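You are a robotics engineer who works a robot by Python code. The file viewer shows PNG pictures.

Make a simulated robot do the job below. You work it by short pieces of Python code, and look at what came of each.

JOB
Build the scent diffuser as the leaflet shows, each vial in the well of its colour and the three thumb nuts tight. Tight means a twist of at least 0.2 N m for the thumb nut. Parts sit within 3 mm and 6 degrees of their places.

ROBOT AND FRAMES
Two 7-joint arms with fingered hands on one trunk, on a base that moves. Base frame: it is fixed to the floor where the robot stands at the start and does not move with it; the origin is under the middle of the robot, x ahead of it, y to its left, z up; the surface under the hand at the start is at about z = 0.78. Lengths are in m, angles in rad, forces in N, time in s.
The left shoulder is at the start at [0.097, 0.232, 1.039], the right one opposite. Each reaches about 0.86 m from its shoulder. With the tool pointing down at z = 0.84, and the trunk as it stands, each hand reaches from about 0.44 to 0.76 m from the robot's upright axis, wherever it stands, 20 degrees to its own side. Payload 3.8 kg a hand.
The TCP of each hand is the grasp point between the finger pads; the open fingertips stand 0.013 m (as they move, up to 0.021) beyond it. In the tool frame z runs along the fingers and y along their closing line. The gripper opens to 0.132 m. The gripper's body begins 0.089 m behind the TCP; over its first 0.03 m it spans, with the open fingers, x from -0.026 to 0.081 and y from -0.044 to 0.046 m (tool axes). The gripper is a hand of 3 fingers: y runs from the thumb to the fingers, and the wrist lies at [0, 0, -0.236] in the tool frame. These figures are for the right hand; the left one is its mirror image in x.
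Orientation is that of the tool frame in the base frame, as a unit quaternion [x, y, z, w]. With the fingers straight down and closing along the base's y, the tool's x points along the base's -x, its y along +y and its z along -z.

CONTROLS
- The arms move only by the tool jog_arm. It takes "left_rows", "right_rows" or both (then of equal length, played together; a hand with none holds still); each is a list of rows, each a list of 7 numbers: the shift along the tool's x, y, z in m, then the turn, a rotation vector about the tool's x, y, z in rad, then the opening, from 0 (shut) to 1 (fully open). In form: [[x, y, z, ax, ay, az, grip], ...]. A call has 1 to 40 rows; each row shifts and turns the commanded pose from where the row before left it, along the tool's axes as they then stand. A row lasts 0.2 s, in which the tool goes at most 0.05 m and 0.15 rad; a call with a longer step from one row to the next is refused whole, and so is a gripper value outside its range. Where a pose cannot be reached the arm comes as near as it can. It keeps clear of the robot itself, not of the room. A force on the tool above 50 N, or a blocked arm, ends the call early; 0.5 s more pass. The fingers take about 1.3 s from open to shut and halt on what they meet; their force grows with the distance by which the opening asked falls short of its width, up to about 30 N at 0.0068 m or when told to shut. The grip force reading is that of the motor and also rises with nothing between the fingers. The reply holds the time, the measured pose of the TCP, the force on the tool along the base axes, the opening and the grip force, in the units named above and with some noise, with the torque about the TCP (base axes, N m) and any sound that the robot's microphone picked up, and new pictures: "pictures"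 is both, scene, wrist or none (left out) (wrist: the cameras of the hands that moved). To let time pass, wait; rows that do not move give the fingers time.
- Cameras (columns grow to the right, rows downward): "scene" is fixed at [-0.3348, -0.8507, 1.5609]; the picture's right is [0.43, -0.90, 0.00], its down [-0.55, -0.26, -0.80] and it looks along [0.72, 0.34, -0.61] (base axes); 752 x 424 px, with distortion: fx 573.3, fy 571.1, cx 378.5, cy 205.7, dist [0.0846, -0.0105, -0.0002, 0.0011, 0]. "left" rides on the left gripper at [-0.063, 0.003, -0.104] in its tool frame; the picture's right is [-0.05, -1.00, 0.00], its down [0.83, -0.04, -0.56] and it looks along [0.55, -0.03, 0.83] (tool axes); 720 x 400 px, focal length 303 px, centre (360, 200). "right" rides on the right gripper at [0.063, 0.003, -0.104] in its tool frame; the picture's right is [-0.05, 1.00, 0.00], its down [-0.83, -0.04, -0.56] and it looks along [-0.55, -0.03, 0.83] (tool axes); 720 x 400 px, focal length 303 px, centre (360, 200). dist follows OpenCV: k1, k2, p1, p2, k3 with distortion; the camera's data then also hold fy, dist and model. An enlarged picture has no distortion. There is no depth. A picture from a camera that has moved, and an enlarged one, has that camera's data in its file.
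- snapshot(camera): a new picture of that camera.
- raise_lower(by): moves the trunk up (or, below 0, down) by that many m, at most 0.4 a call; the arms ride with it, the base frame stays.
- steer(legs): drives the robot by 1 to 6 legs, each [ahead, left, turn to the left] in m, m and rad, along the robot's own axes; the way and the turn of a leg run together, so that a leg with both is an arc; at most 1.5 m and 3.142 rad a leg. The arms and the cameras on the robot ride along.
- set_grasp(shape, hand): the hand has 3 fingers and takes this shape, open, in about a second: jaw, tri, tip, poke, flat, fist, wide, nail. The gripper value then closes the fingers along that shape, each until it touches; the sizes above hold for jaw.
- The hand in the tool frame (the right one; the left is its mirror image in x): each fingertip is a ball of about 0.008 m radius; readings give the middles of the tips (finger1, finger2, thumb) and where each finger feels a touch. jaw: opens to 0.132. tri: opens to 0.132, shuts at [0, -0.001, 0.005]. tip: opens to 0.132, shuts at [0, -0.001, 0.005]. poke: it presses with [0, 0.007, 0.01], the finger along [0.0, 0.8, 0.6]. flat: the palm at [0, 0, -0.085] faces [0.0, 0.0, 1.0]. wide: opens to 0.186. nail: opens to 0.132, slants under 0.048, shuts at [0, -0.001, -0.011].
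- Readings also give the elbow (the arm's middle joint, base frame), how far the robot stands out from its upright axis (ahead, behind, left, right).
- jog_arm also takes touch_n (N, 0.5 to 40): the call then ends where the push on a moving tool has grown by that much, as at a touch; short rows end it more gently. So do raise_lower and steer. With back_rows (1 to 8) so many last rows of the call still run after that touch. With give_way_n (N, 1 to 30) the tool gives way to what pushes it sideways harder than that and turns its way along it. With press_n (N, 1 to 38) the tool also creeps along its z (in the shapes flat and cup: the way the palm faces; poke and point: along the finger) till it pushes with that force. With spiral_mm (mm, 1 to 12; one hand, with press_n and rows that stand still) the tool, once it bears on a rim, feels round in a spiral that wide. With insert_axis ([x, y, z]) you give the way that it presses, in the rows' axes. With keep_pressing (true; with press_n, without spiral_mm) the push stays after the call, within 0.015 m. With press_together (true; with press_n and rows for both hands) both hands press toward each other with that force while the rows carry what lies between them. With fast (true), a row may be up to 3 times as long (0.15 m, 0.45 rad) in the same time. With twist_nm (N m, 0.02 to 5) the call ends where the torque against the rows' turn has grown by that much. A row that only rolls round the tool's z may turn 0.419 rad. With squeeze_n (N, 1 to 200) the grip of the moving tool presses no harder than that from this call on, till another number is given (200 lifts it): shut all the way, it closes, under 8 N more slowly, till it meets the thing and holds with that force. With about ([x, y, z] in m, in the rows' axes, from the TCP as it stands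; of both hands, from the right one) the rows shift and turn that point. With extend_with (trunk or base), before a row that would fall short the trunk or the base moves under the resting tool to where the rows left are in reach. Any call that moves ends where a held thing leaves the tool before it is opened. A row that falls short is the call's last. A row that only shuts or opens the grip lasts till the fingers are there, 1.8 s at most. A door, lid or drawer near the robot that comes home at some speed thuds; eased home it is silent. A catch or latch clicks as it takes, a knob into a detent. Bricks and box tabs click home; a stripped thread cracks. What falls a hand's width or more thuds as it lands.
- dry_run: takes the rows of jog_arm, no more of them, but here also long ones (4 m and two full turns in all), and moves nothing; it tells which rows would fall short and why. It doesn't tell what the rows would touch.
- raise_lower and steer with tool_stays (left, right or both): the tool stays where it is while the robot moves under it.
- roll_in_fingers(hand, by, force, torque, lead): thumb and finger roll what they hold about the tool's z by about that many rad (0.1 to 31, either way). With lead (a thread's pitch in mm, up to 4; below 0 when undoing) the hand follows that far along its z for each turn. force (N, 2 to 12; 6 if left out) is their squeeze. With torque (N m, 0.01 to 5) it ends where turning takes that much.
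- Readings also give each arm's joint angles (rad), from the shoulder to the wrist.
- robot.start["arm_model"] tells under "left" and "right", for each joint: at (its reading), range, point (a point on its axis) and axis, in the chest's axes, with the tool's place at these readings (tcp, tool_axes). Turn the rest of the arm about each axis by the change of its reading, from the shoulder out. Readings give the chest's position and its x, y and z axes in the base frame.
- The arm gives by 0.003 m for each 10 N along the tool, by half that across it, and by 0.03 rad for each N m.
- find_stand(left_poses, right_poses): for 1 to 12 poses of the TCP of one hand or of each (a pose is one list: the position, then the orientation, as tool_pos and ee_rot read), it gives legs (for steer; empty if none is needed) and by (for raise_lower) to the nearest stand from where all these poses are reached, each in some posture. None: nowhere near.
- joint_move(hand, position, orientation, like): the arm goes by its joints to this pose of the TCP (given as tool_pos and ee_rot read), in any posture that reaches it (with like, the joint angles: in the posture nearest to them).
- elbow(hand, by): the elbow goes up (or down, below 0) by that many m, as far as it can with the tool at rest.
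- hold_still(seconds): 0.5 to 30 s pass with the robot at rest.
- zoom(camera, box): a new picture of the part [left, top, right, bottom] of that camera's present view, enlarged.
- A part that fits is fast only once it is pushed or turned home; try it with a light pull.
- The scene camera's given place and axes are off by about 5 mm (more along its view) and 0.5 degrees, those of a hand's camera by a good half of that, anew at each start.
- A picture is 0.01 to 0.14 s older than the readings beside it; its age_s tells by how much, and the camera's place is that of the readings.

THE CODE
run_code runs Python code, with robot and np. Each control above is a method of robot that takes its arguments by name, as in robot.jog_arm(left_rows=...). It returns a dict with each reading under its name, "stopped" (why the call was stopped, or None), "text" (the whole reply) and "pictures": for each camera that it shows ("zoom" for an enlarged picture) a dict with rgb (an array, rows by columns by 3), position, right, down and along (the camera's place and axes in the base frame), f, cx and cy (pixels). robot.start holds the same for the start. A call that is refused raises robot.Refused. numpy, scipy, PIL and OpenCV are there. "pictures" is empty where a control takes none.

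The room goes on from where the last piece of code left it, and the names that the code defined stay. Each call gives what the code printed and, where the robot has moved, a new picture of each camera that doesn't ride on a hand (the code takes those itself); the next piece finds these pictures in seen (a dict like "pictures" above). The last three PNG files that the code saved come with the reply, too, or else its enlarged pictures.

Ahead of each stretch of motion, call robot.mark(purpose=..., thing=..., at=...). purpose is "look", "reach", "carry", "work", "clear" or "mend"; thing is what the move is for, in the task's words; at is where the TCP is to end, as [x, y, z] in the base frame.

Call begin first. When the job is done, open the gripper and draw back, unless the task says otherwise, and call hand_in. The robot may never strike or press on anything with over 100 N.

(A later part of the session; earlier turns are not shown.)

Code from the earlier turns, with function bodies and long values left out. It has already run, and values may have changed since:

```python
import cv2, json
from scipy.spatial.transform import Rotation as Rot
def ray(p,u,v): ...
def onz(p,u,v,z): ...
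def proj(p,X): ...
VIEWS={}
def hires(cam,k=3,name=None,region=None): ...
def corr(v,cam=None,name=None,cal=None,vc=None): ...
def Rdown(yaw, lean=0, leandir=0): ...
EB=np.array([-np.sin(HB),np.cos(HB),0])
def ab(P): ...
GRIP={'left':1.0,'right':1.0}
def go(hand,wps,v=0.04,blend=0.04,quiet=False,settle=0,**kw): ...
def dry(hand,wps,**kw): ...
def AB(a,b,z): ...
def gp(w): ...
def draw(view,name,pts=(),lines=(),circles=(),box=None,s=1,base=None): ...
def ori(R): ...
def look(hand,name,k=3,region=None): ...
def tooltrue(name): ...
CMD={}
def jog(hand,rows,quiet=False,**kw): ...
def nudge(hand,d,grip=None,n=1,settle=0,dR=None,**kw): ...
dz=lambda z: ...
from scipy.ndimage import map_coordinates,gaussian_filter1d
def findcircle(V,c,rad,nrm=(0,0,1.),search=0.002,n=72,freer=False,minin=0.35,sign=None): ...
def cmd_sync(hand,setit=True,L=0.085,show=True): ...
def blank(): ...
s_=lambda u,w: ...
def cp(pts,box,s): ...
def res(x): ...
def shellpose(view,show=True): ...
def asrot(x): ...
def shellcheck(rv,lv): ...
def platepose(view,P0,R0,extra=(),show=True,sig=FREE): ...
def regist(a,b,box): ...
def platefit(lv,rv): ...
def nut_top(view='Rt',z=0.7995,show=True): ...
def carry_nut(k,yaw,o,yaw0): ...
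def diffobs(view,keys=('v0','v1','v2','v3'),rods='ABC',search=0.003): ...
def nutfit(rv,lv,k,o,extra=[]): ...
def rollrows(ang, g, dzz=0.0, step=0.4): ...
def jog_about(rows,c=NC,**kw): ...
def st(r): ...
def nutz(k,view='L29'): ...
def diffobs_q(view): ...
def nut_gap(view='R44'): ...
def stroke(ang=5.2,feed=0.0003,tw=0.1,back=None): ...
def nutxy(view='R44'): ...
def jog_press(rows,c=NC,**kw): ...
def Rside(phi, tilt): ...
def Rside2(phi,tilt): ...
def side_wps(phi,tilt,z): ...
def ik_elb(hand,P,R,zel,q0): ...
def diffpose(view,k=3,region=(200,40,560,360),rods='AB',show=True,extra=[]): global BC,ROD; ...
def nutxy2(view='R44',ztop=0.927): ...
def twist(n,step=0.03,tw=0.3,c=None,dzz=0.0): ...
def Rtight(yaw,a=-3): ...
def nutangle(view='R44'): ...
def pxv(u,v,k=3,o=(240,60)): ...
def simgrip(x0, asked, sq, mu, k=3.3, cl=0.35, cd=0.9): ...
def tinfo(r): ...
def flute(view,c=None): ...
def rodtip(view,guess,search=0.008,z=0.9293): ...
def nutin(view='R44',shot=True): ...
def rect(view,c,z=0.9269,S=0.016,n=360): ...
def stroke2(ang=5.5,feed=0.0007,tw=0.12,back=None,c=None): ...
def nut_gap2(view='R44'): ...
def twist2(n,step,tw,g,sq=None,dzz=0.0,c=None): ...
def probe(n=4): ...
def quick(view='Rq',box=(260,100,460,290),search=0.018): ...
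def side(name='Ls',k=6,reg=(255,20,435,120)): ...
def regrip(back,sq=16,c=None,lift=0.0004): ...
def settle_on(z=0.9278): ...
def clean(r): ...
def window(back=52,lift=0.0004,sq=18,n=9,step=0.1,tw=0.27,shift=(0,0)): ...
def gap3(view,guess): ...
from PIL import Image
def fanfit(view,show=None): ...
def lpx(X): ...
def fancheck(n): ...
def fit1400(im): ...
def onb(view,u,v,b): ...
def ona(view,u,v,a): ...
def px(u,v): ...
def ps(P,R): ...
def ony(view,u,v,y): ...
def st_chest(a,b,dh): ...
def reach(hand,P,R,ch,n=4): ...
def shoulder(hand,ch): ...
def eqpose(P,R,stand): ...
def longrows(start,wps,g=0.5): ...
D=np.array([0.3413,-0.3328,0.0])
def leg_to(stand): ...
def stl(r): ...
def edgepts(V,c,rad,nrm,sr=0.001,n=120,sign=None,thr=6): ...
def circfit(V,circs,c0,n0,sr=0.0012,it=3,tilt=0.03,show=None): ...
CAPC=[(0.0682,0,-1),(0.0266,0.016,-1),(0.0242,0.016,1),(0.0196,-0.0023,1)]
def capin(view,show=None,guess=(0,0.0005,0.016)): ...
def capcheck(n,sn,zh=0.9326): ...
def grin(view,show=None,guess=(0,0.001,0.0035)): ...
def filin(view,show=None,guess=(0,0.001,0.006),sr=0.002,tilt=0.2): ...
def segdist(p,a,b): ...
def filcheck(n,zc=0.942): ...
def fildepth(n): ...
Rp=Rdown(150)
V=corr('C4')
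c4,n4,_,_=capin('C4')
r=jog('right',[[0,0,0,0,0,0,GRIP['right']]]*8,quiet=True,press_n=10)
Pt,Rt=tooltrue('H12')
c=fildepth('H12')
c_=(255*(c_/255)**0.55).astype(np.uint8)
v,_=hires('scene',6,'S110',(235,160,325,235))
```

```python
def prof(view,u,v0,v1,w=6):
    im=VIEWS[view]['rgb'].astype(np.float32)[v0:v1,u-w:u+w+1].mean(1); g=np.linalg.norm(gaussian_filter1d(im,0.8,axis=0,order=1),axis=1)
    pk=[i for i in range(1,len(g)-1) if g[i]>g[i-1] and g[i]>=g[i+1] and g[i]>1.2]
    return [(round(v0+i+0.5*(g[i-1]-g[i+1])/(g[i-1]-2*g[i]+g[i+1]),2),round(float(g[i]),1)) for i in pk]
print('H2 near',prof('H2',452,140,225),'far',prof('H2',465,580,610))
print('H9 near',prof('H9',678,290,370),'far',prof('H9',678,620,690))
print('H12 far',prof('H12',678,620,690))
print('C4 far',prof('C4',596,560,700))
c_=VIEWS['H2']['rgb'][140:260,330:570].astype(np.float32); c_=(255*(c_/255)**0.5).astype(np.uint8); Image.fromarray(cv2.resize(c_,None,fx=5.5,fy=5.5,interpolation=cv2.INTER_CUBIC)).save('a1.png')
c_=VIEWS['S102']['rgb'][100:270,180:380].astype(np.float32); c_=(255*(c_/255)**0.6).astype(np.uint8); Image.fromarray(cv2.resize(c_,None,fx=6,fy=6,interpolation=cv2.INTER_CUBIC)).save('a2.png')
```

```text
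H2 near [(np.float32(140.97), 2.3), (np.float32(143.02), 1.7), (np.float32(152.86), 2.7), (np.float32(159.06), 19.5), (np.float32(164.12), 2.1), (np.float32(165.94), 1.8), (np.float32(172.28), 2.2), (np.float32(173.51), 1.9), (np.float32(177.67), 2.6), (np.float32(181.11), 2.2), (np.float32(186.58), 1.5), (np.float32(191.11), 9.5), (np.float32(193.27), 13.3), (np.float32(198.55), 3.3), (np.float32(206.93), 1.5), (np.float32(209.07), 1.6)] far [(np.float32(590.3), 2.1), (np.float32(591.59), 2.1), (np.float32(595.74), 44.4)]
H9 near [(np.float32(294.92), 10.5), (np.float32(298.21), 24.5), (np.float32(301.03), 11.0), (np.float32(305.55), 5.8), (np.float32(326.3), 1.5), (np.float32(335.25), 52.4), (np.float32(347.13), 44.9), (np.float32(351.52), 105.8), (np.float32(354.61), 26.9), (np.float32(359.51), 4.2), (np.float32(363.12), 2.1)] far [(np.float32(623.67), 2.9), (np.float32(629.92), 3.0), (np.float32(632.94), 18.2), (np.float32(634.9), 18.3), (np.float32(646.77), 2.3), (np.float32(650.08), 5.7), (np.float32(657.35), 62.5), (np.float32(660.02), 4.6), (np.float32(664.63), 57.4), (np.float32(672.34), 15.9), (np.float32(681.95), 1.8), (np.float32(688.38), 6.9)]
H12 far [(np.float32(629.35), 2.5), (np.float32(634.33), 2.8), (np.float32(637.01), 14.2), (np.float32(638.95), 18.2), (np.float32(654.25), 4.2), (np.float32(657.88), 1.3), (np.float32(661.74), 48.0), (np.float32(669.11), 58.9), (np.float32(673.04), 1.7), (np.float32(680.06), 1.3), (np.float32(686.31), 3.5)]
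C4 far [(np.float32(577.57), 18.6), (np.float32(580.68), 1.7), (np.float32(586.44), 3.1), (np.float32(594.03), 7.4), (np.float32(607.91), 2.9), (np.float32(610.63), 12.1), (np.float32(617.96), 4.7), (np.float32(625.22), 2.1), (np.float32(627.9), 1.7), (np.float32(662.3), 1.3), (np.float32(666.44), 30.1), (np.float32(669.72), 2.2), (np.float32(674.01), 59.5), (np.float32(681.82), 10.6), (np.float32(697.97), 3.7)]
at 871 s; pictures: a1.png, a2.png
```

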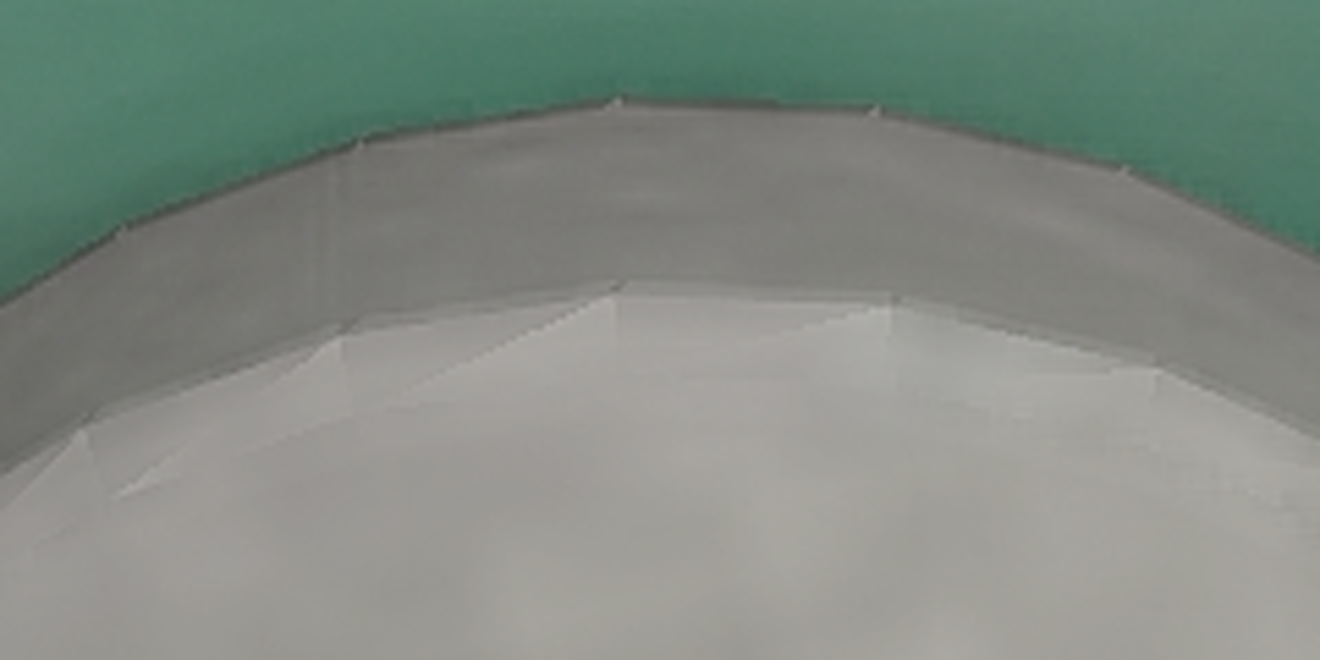

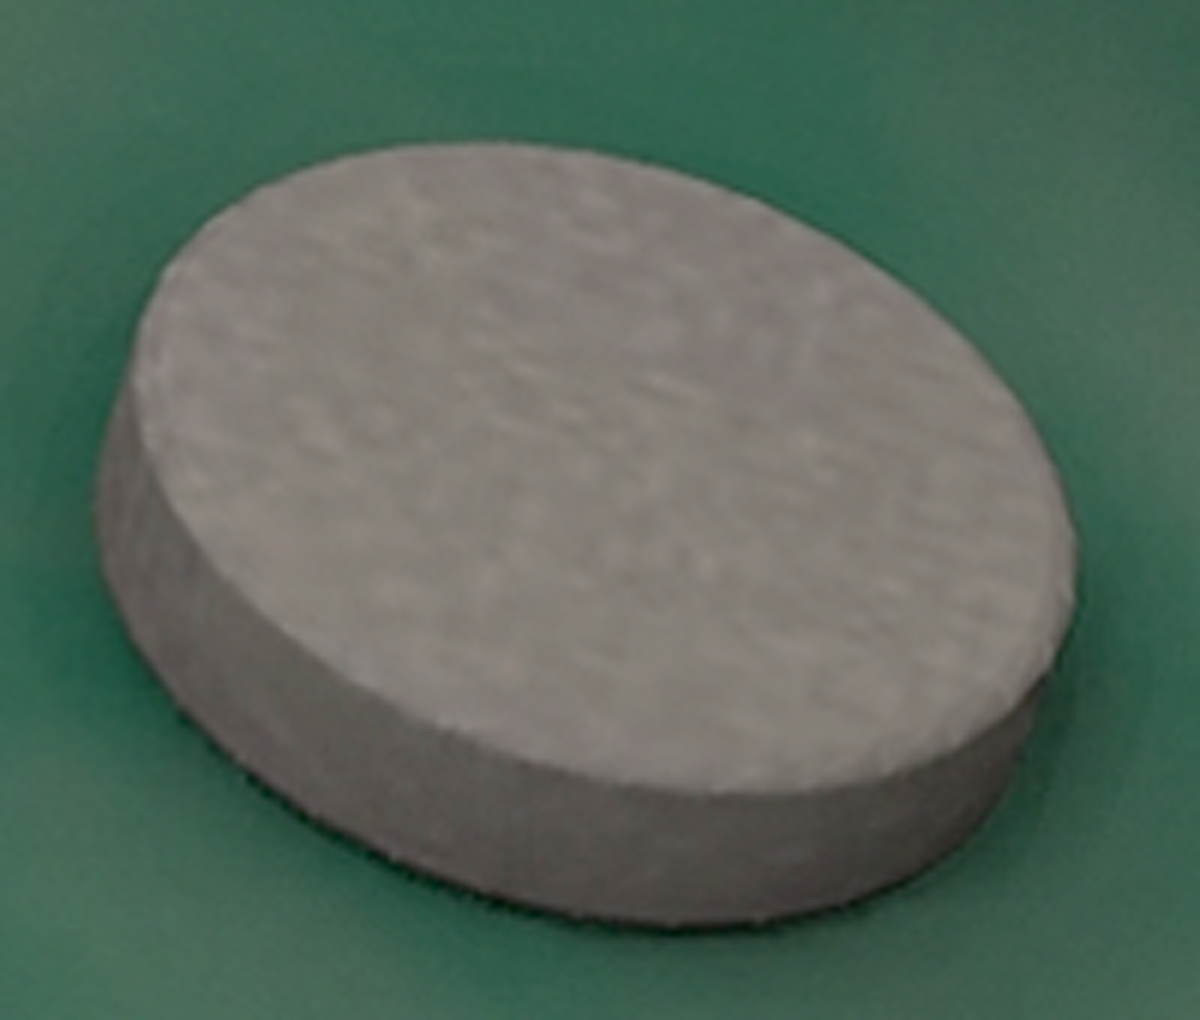

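```python
V2=corr('H2'); V9=corr('H9'); c9=fildepth('H9')
for z in (0.788,0.789,0.790): 
    a_=onz(V2,452,192.2,z); b_=onz(V2,465,595.7,z); print('bench',z,round(1000*np.linalg.norm(a_-b_),2))
# wall height on the bench
a_=onz(V2,452,192.2,0.789)
o,d_=ray(V2,452,159.0); t=np.linalg.norm((a_-o)[:2])/np.linalg.norm(d_[:2]); print('wall height',1000*(0.789-(o+t*d_)[2]))
for h in (0.009,0.010,0.011,0.012,0.013):
    a_=onz(V9,670,354.6,c9[2]+h); b_=onz(V9,682,632.9,c9[2]+h); print('neck',h,round(1000*np.linalg.norm(a_-b_),2),'centre off',(1000*((a_+b_)/2-c9)[:2]).round(2),'near R',round(1000*np.linalg.norm((a_-c9)[:2]),2),'far R',round(1000*np.linalg.norm((b_-c9)[:2]),2))
for v_,nm in [(335.25,'near outer'),(347.13,'near chamfer top'),(351.5,'near chamfer bot'),(657.35,'far chamfer bot'),(664.63,'far chamfer top'),(672.34,'far outer')]:
    print(nm,[round(1000*np.linalg.norm((onz(V9,678,v_,c9[2]+h)-c9)[:2]),2) for h in (0.015,0.016,0.017)])
Vs=corr('S102')
# scene: near wall edges, far silhouette
def sp_(u,v): return 180+(u+.5)/6-.5,100+(v+.5)/6-.5
cF=np.array([0.5268,-0.8995,0.78])
for nm,(u,v) in dict(nearbot=(490,890),neartop=(520,750),far=(680,178)).items():
    print(nm,[(z,round(1000*np.linalg.norm((onz(Vs,*sp_(u,v),0.78+z/1000)-cF)[:2]),2)) for z in (0,1,9,10,11,12)])
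blank()
```

```text
cap [ 0.3415 -0.3322  0.9417] [72]
bench 0.788 47.75
bench 0.789 47.31
bench 0.79 46.87
wall height 9.158374465330299
neck 0.009 46.04 centre off [1.03 1.  ] near R 21.63 far R 24.41
neck 0.01 45.65 centre off [0.74 0.55] near R 21.97 far R 23.69
neck 0.011 45.27 centre off [0.46 0.11] near R 22.3 far R 22.97
neck 0.012 44.89 centre off [ 0.18 -0.34] near R 22.64 far R 22.25
neck 0.013 44.5 centre off [-0.11 -0.78] near R 22.98 far R 21.53
near outer [np.float64(26.1), np.float64(26.42), np.float64(26.73)]
near chamfer top [np.float64(24.58), np.float64(24.91), np.float64(25.24)]
near chamfer bot [np.float64(24.02), np.float64(24.35), np.float64(24.68)]
far chamfer bot [np.float64(24.81), np.float64(24.05), np.float64(23.29)]
far chamfer top [np.float64(26.25), np.float64(25.48), np.float64(24.7)]
far outer [np.float64(27.79), np.float64(27.01), np.float64(26.22)]
nearbot [(0, np.float64(23.01)), (1, np.float64(24.09)), (9, np.float64(32.66)), (10, np.float64(33.74)), (11, np.float64(34.81)), (12, np.float64(35.88))]
neartop [(0, np.float64(12.18)), (1, np.float64(13.27)), (9, np.float64(21.96)), (10, np.float64(23.05)), (11, np.float64(24.14)), (12, np.float64(25.23))]
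far [(0, np.float64(34.64)), (1, np.float64(33.49)), (9, np.float64(24.31)), (10, np.float64(23.17)), (11, np.float64(22.02)), (12, np.float64(20.87))]
at 871 s; pictures: z0.png
```

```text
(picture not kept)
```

```python
cmd_sync('right')
robot.mark(purpose='clear',thing='filter',at=[float(v) for v in AB(0.56,-0.40,1.04)])
Pr=np.array([0.3417,-0.3315,0.969])
wps=[(Pr+dz(0.035),Rdown(150),GRIP['right'],0.018),(AB(0.56,-0.40,1.04),Rdown(150),gp(0.09))]
dry('right',wps,v=0.04,blend=0.012)
r=go('right',wps,v=0.04,blend=0.012,quiet=True); st(r); print(ab(np.array(r['right_elbow'])),r['right_elbow'][2])
v,_=hires('scene',6,'S111',(235,160,325,235)); c_=v['rgb'][90:300,130:370].astype(np.float32); c_=(255*(c_/255)**0.7).astype(np.uint8)
Image.fromarray(cv2.resize(c_,None,fx=5.5,fy=5.5,interpolation=cv2.INTER_CUBIC)).save('a1.png')
Vs=corr('S111'); cs=circfit(Vs,CAPC[:3],D+dz(0.9415),[0,0,1.],sr=0.002); print(cs); print(prof('S111',252,110,240,4))
look('right','H13',6,(290,270,430,400)); Image.fromarray(VIEWS['H13']['rgb']).save('a2.png'); print(proj(corr('H13'),D+dz(0.955)))
```

```text
cmd [ 0.3426 -0.3339  0.9628] yaw 150.11 z [ 0.0027  0.0003 -1.    ] n 13 res 0.32 | was [ 0.3417 -0.3315  0.969 ] yaw 150.14 z [ 0.0026  0.0048 -1.    ]
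11 every row is in reach
right fingertips at the last pose, as now bent (base frame): [[0.34, -0.595, 1.034], [0.351, -0.574, 1.034], [0.363, -0.595, 1.036]]
stop None t 874.0 P [ 0.3531 -0.5891  1.0412] F [0.1, -0.2, 0.7] T [0.03, 0.0, -0.01] gap 0.0877 gf 0.1 q [1.81, 1.3, -0.96, 2.07, -1.24, 1.79, 1.86] None
[ 0.5857 -0.6878] 1.2056
(array([ 0.3427, -0.3314,  0.9412]), array([ 0.0002, -0.0005,  1.    ]), [120, 87, 120], 0.12383945785602105)
[(np.float32(110.69), 1.2), (np.float32(123.06), 6.1), (np.float32(125.88), 11.2), (np.float32(129.67), 94.2), (np.float32(134.2), 4.6), (np.float32(138.78), 2.4), (np.float32(142.82), 4.3), (np.float32(145.01), 2.3), (np.float32(151.0), 3.3), (np.float32(154.28), 2.0), (np.float32(158.83), 3.5), (np.float32(161.99), 2.3), (np.float32(165.45), 1.8), (np.float32(169.28), 3.4), (np.float32(172.42), 3.0), (np.float32(178.07), 1.6), (np.float32(182.51), 1.7), (np.float32(185.27), 3.0), (np.float32(187.85), 1.6), (np.float32(196.98), 4.0), (np.float32(201.29), 2.8), (np.float32(207.7), 1.7), (np.float32(210.4), 2.5), (np.float32(216.96), 3.0), (np.float32(222.68), 109.5), (np.float32(225.76), 70.8)]
[[1296.9023  304.313 ]]
at 874 s; pictures: scene, a1.png, a2.png
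```

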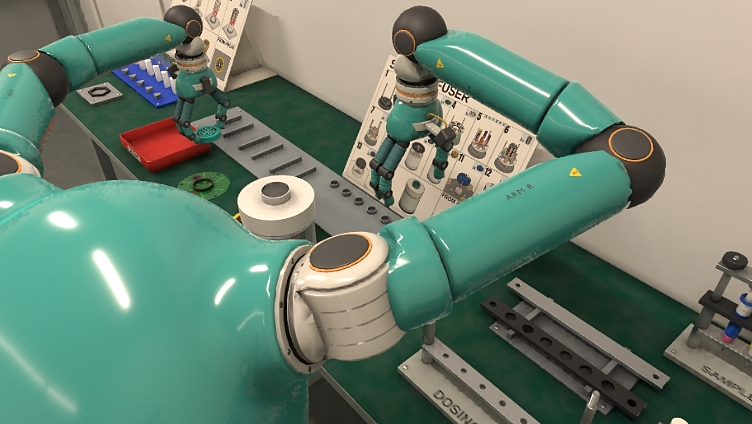

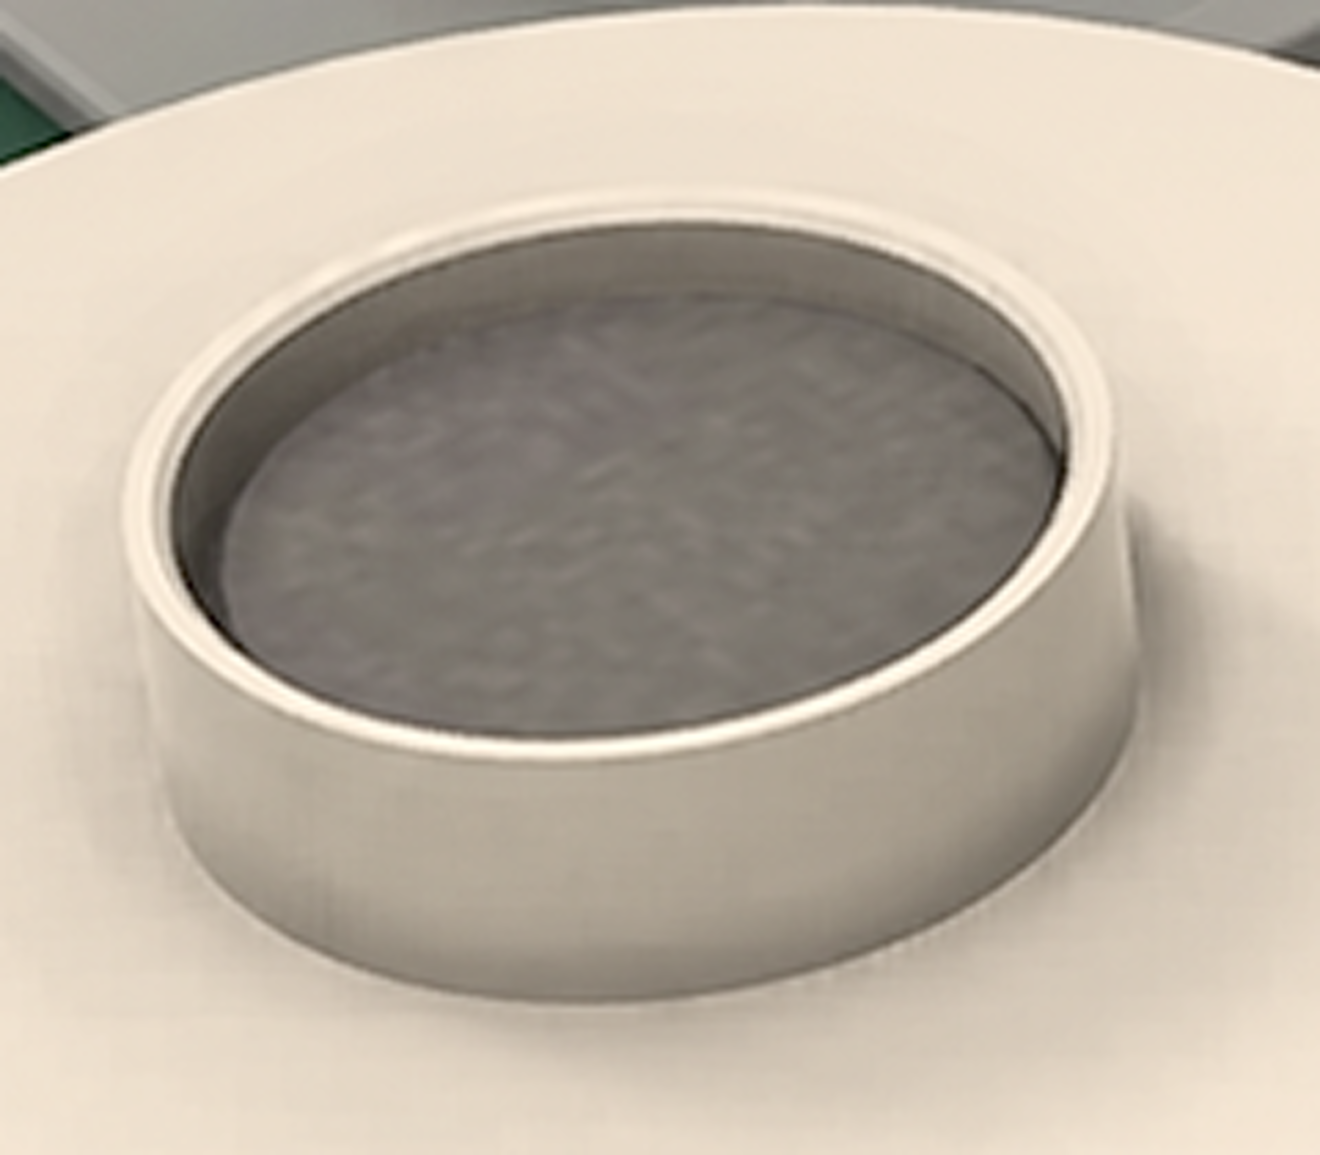

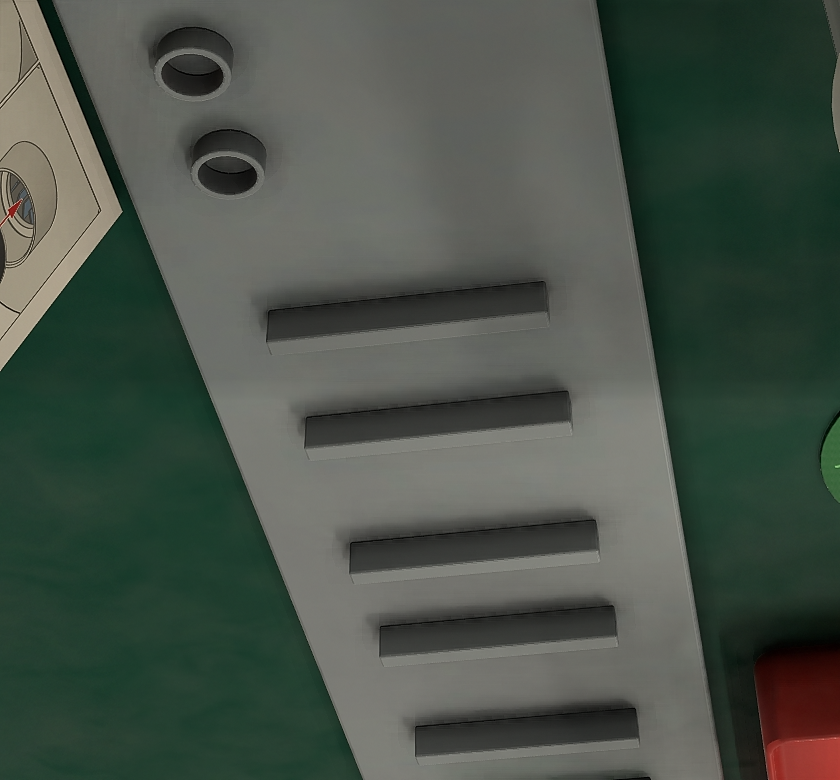

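```python
look('left','G8',4,(240,80,480,280)); _,_,ct,nt=grin('G8'); cmd_sync('left')
def levelR(yaw,nt):
    R=Rdown(yaw); n=R.apply(nt); ax=np.cross(n,[0,0,1.]); return Rot.from_rotvec(ax/np.linalg.norm(ax)*np.arcsin(np.linalg.norm(ax)))*R
Rg2=levelR(128,nt); print(ori(Rg2),Rg2.apply(nt))
DN=np.array([0.3412,-0.3322,0.0])
T=DN+dz(0.965+0.012)-Rg2.apply(ct); print(T)
robot.mark(purpose='carry',thing='grille',at=[float(T[0]),float(T[1]),0.963])
wps=[(AB(0.47,0.02,0.995),levelR(145,nt),None),(T+dz(0.014)+0.02*EB,levelR(130,nt),None),(T,Rg2,None)]
dry('left',wps,v=0.035,blend=[0.06,0.012])
r=go('left',wps,v=0.035,blend=[0.06,0.012],quiet=True,settle=1); stl(r)
def grcheck(n,zc=0.9415):
    look('left',n,3,(130,0,590,330)); Pt,Rt=tooltrue(n); V=corr(n)
    c,nr,cnt,e=circfit(V,[(0.0682,0,-1)],DN+dz(zc),[0,0,1.],sr=0.004,tilt=0.001); print('cap',c,nr,cnt,e)
    gc,gn,ct,nt=grin(n,guess=(-0.0008,0.0004,0.0037)); bot=gc-gn*0.012; d=bot-c
    print('bottom above cap top %.1f'%(1000*d[2]),'grille-cap mm',(d[:2]*1000).round(2),'in tool',(Rt.inv().apply(d*[1,1,0])*1000).round(2))
    draw(n,'a1.png',circles=[(c,0.0682),(c+dz(0.016),0.0266),(gc,0.0295,gn)])
    v,_=hires('scene',6,'S112',(235,160,325,235)); Image.fromarray(cv2.resize(v['rgb'],None,fx=2.2,fy=2.2,interpolation=cv2.INTER_CUBIC)).save('a2.png')
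    return d
d=grcheck('G9'); print(CMD['left'][0])
```

```text
G8 TCP [ 0.5192 -0.0314  0.9113] grille top [ 0.519  -0.0305  0.9076] n [-0.0015  0.0457  0.999 ] | tool [-0.814   0.3996  3.727 ] [-0.0437  0.0128 -0.999 ] [81, 98] 0.035
cmd [ 0.5205 -0.0312  0.9111] yaw 164.60 z [ 0.0024 -0.0016 -1.    ] n 13 res 0.22 | was [ 0.5205 -0.0313  0.9109] yaw 164.63 z [ 0.0016 -0.0012 -1.    ]
yaw 128.02 z [ 0.0266  0.037  -0.999 ] [ 0. -0.  1.]
[ 0.3407 -0.3332  0.9807]
13 every row is in reach
left fingertips at the last pose, as now bent (base frame): [[0.329, -0.299, 0.976], [0.31, -0.313, 0.976], [0.363, -0.361, 0.976]]
stop None t 877.1 P [0.3397, -0.3327, 0.9803] F [1.2, 0.0, -0.2] T [-0.04, 0.02, 0.03] gap 0.0526 gf 4.1 q [1.88, 0.85, -1.13, 1.96, -1.44, 1.72, 0.54] None
   tips [[-0.012, 0.0341, 0.0053], [0.0115, 0.0341, 0.0044], [0.0006, -0.036, 0.0038]] [[-0.0098, 0.027, 0.0047], [0.0092, 0.0279, 0.0054], [-0.0009, -0.0299, 0.0036]]
cap [ 0.342  -0.3315  0.9424] [-0.0007  0.0005  1.    ] [69] 0.008820437751203003
G9 TCP [ 0.3393 -0.3322  0.9804] grille top [ 0.3399 -0.3312  0.9769] n [-0.0135 -0.0163  0.9998] | tool [-0.879   0.3443  3.6062] [-0.0222  0.0091 -0.9997] [92, 108] 0.124
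bottom above cap top 22.5 grille-cap mm [-1.95  0.54] in tool [ 1.21  1.63 -0.03]
[ 0.3407 -0.3332  0.9807]
at 877 s; pictures: scene, a1.png, a2.png
```

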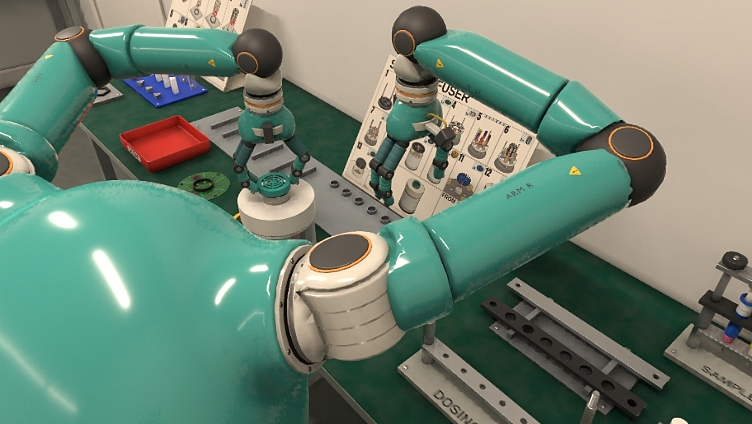

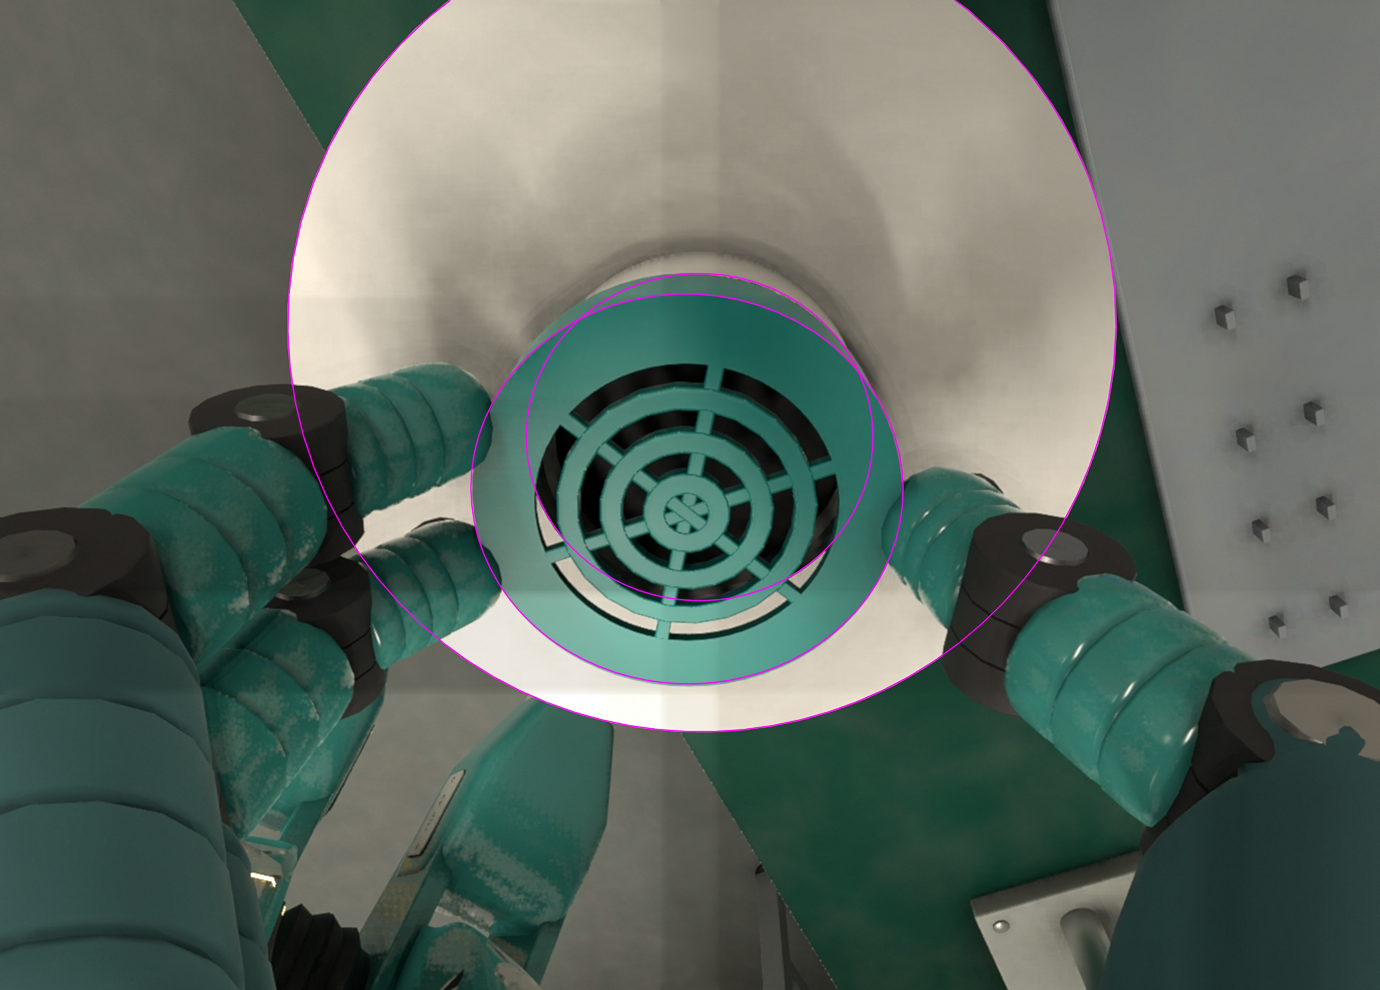

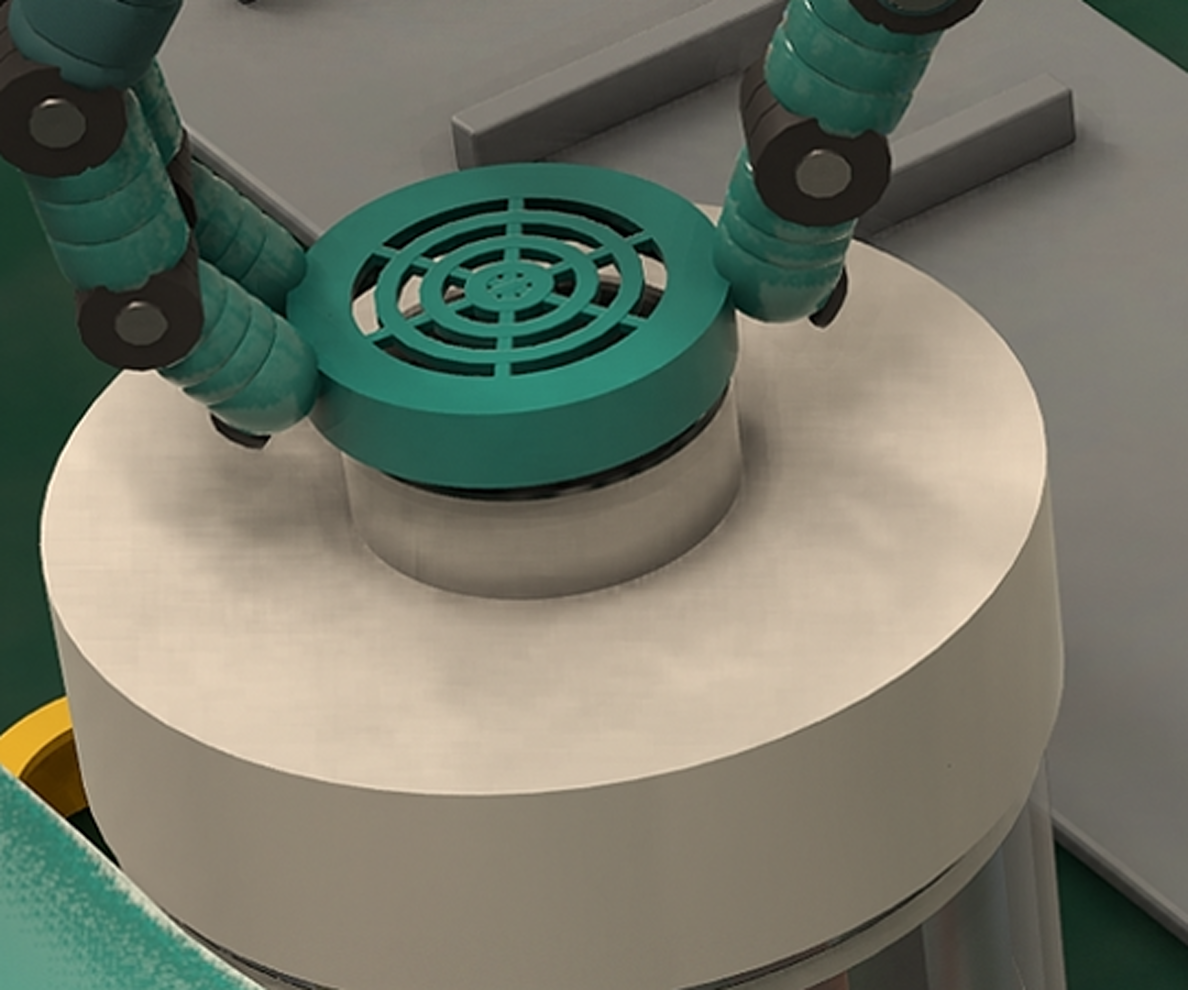

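```python
r=nudge('left',np.array([0.0015,-0.0001,-0.0047]),n=2,settle=1,quiet=True); stl(r)
GRC=[(0.0295,0,None)]
NT_=nt.copy()
def grin(view,show=None,guess=(-0.0008,0.0004,0.0037)):
    V=corr(view); Pt,Rt=tooltrue(view); c,n,cnt,e=circfit(V,GRC,Pt+Rt.apply(guess),Rt.apply(NT_),sr=0.001,show=show,tilt=0.01)
    ct=Rt.inv().apply(c-Pt); nt=Rt.inv().apply(n); print(view,'TCP',Pt,'grille top',c,'n',n,'| tool',ct*1000,nt,cnt,round(e,3)); return c,n,ct,nt
d=grcheck('G10'); print(CMD['left'][0])
```

```text
stop None t 877.8 P [0.3403, -0.3316, 0.9761] F [0.1, 0.0, 0.9] T [-0.02, -0.02, 0.03] gap 0.0526 gf 4.3 q [1.87, 0.85, -1.14, 1.96, -1.45, 1.72, 0.53] None
   tips [[-0.012, 0.0341, 0.0053], [0.0115, 0.0341, 0.0044], [0.0006, -0.036, 0.0038]] [[-0.0099, 0.0275, 0.0053], [0.0089, 0.0283, 0.0048], [-0.0001, -0.0292, 0.0044]]
cap [ 0.3412 -0.3328  0.9421] [-0.0005  0.      1.    ] [69] 0.0040102866139674065
G10 TCP [ 0.3404 -0.3322  0.9759] grille top [ 0.3407 -0.3314  0.9719] n [ 0.0047 -0.0008  1.    ] | tool [-0.5629  0.3349  4.074 ] [-0.0457  0.0116 -0.9989] [99] 0.019
bottom above cap top 17.8 grille-cap mm [-0.51  1.35] in tool [-0.42  1.38  0.04]
[ 0.3422 -0.3333  0.976 ]
at 878 s; pictures: scene, a1.png, a2.png
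```

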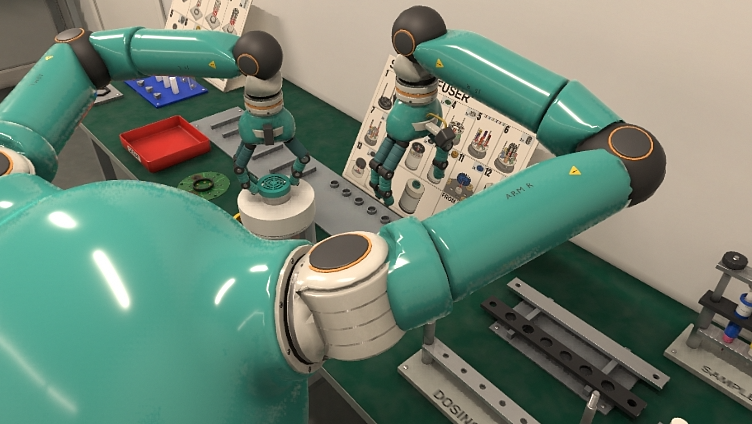

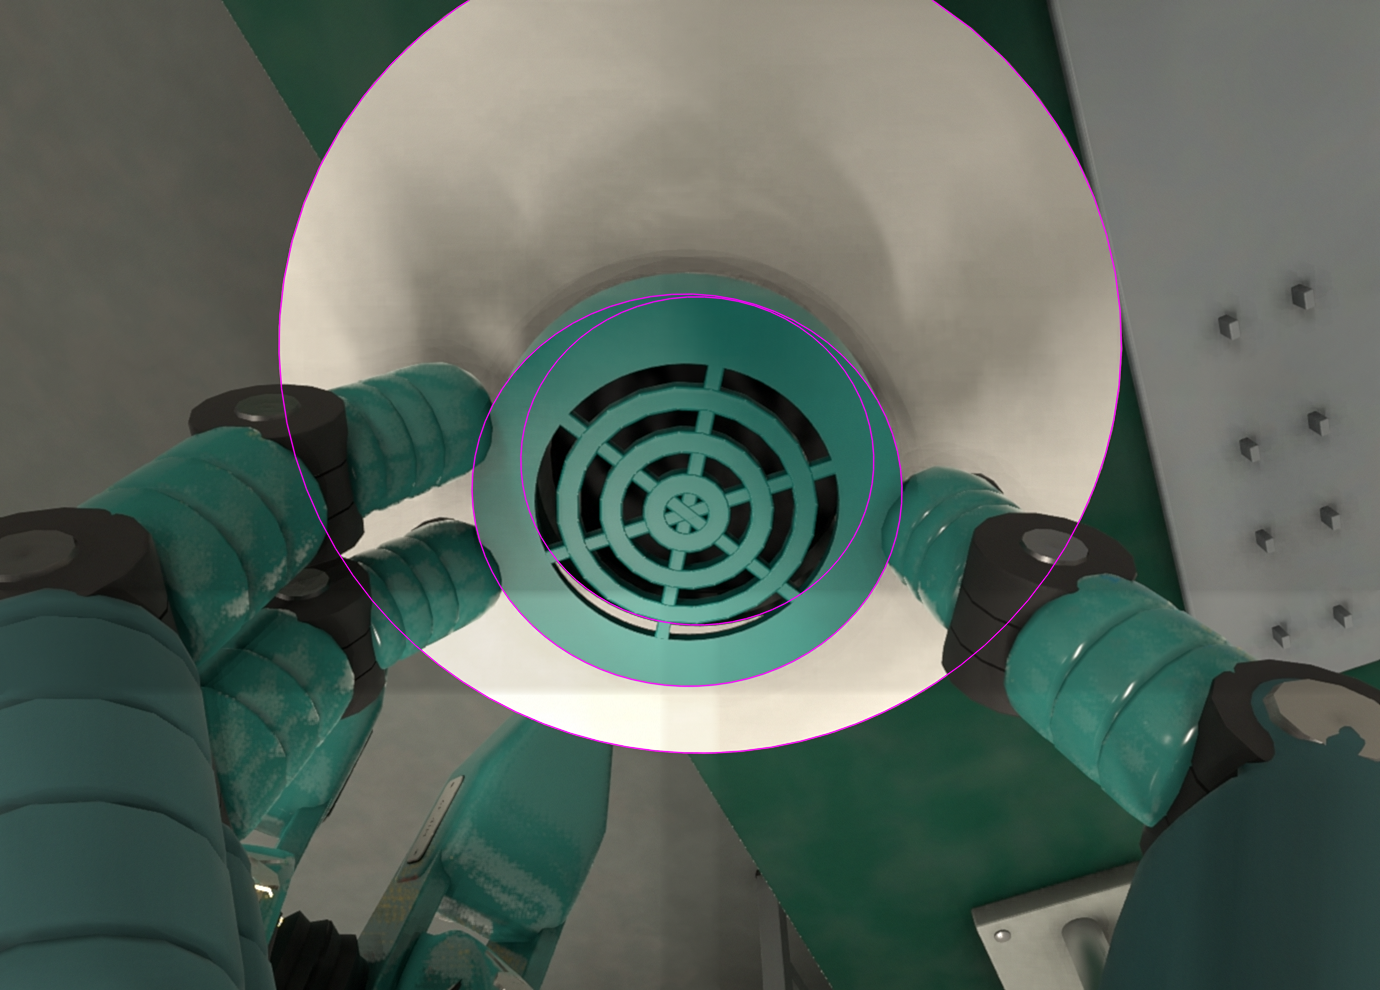

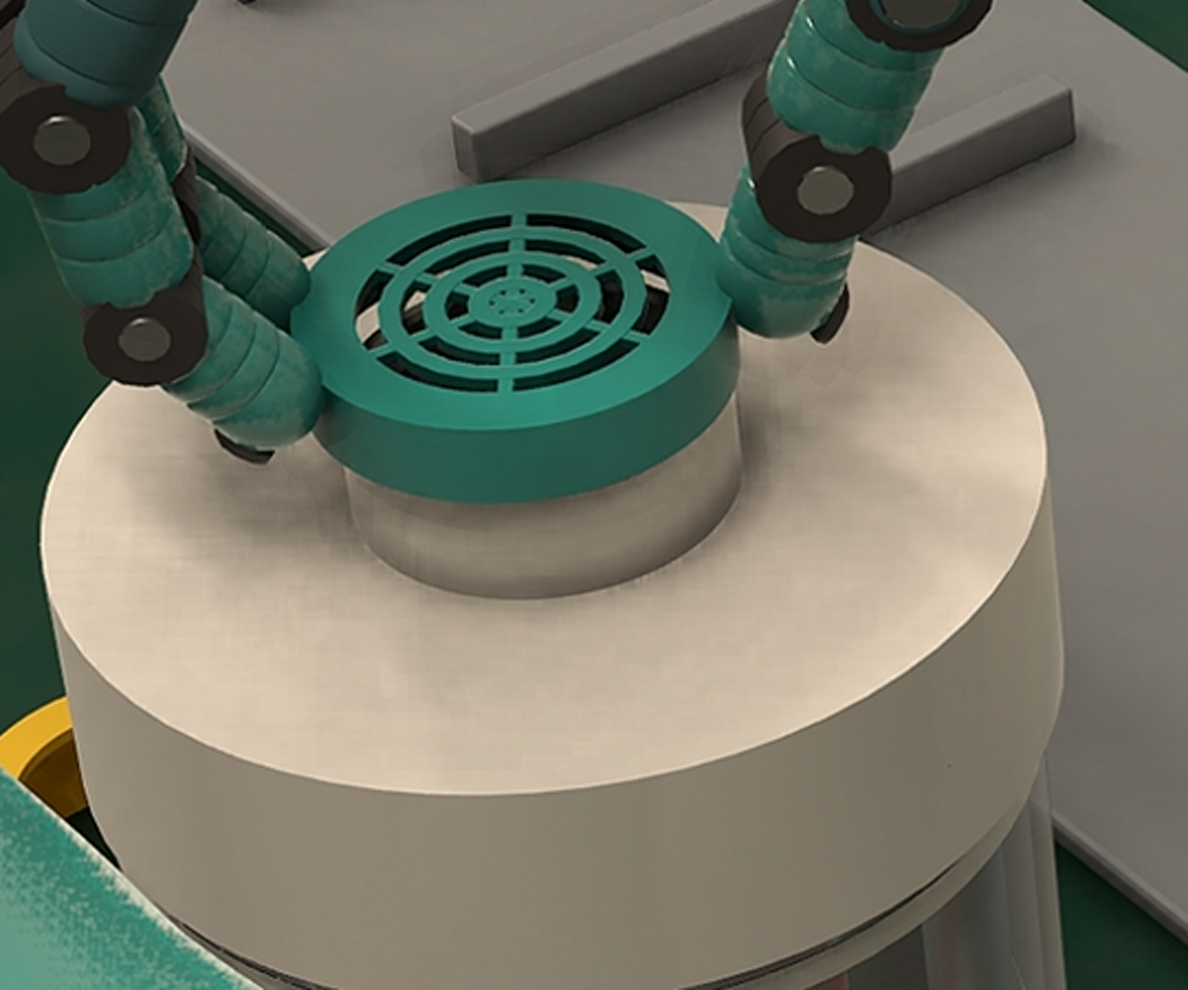

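```python
r=nudge('left',np.array([0.0002,-0.0011,-0.0007]),n=1,settle=1,quiet=True); stl(r)
d=grcheck('G11'); print(CMD['left'][0]); blank()
```

```text
stop None t 878.4 P [0.3412, -0.3343, 0.9761] F [0.3, 0.6, -0.2] T [0.01, -0.01, 0.0] gap 0.0526 gf 3.9 q [1.87, 0.85, -1.14, 1.96, -1.45, 1.72, 0.53] None
   tips [[-0.012, 0.0341, 0.0053], [0.0115, 0.0341, 0.0044], [0.0006, -0.036, 0.0038]] [[-0.0101, 0.0283, 0.005], [0.0084, 0.0276, 0.0054], [0.0003, -0.029, 0.0038]]
cap [ 0.3412 -0.3328  0.9425] [-0.001   0.0001  1.    ] [73] 0.0022047763170024437
G11 TCP [ 0.341  -0.3337  0.9762] grille top [ 0.3413 -0.333   0.9722] n [ 0.0035 -0.0003  1.    ] | tool [-0.5645  0.3362  4.0679] [-0.0456  0.0115 -0.9989] [102] 0.018
bottom above cap top 17.7 grille-cap mm [ 0.07 -0.16] in tool [ 0.04 -0.17 -0.  ]
[ 0.3424 -0.3344  0.9753]
at 878 s; pictures: scene, a1.png, a2.png, z0.png
```

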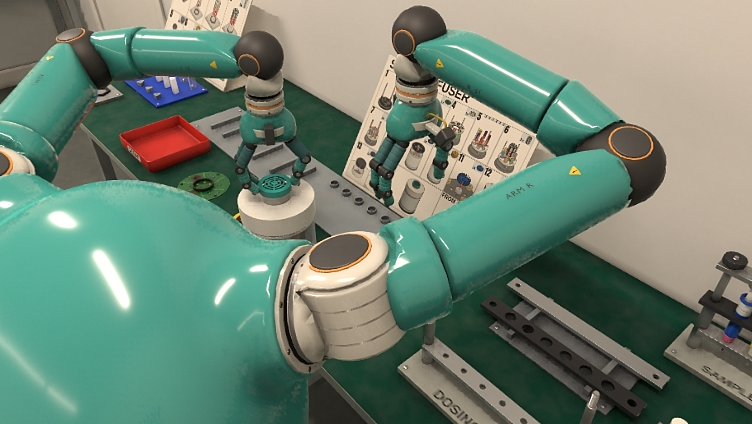

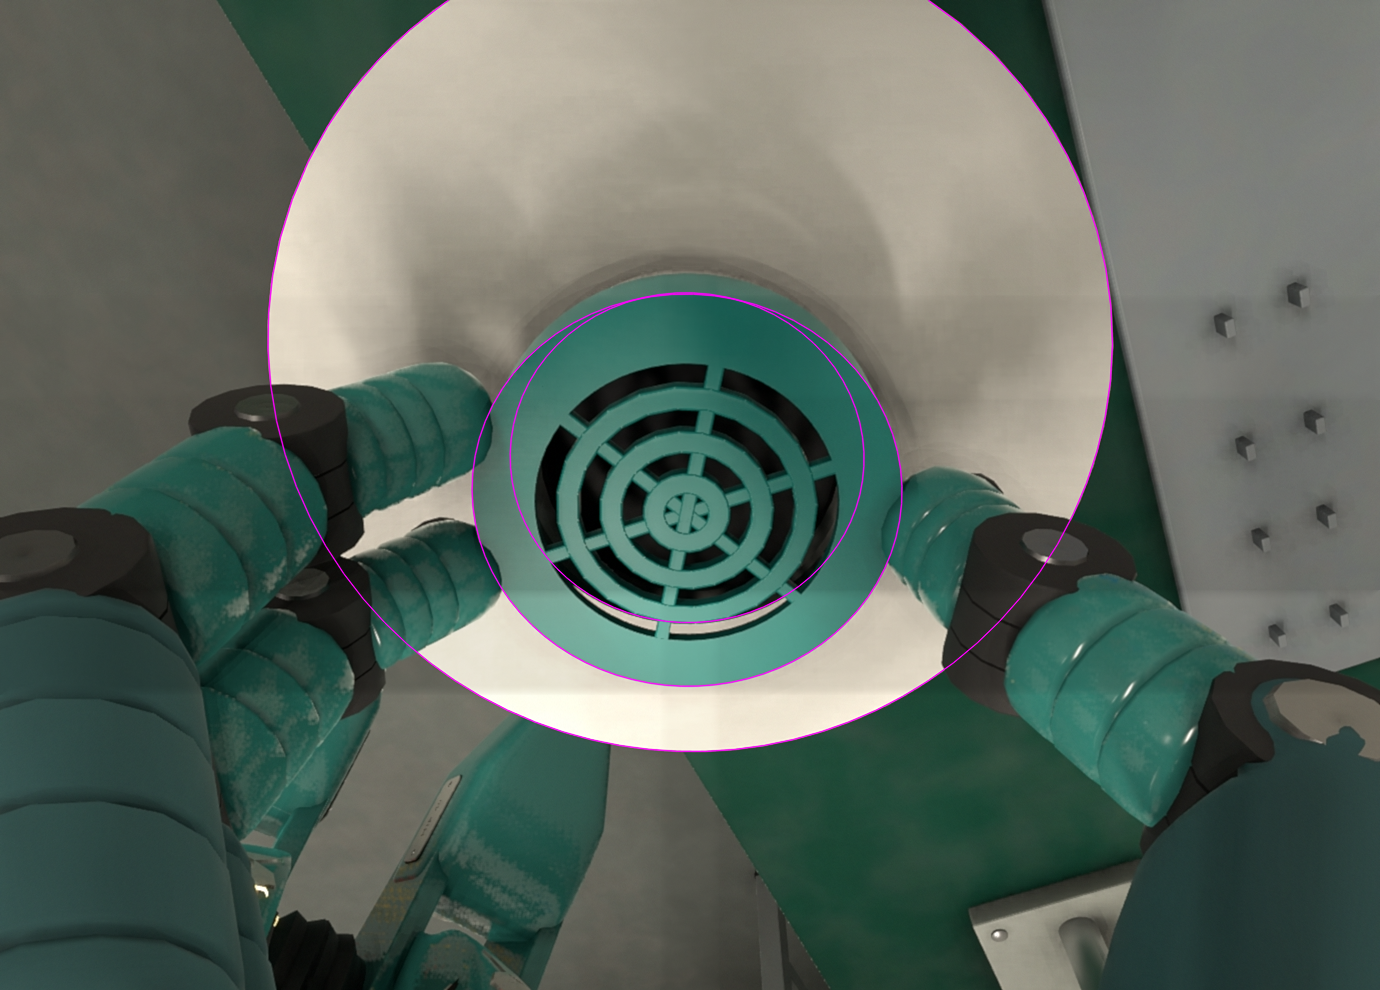

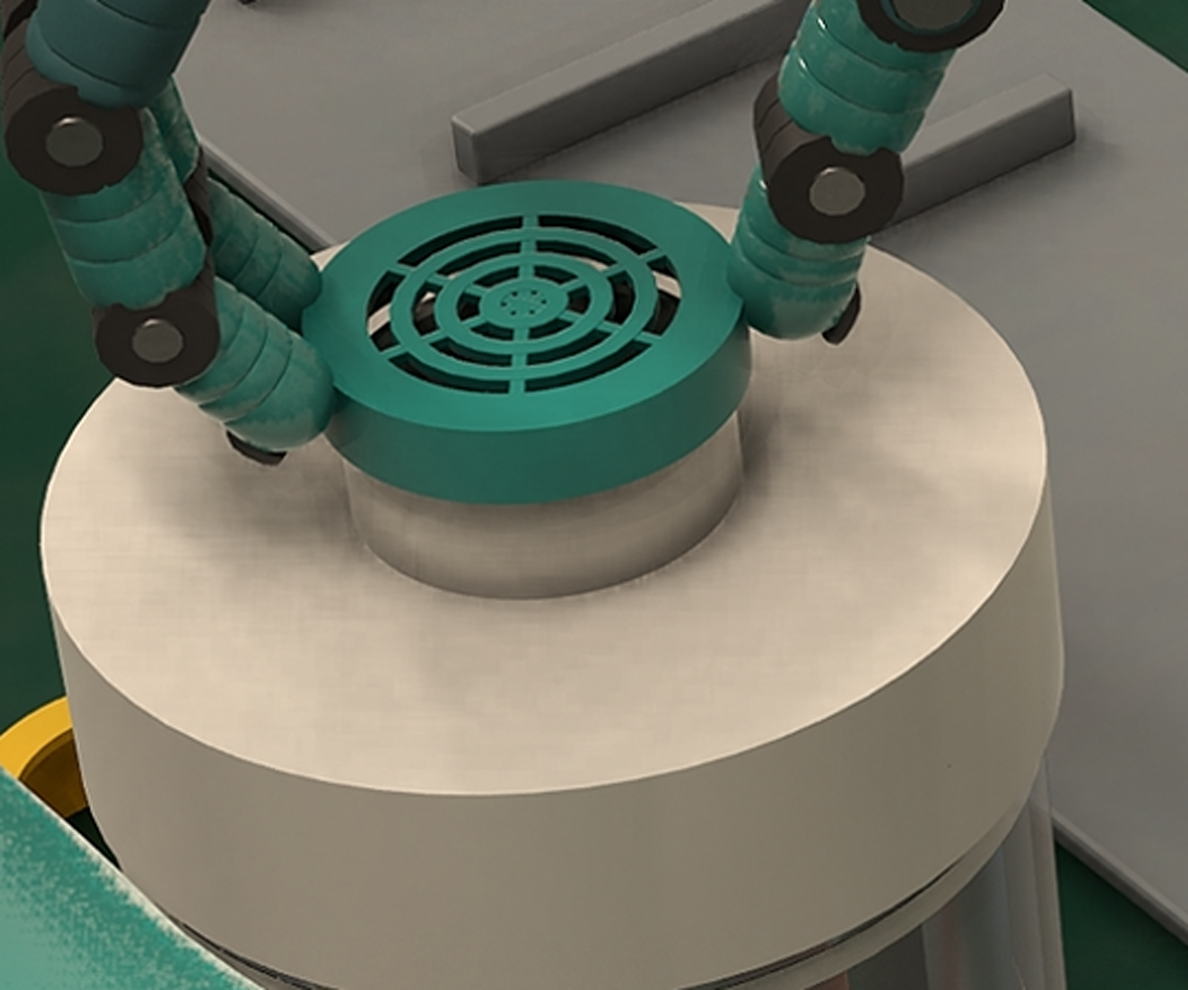

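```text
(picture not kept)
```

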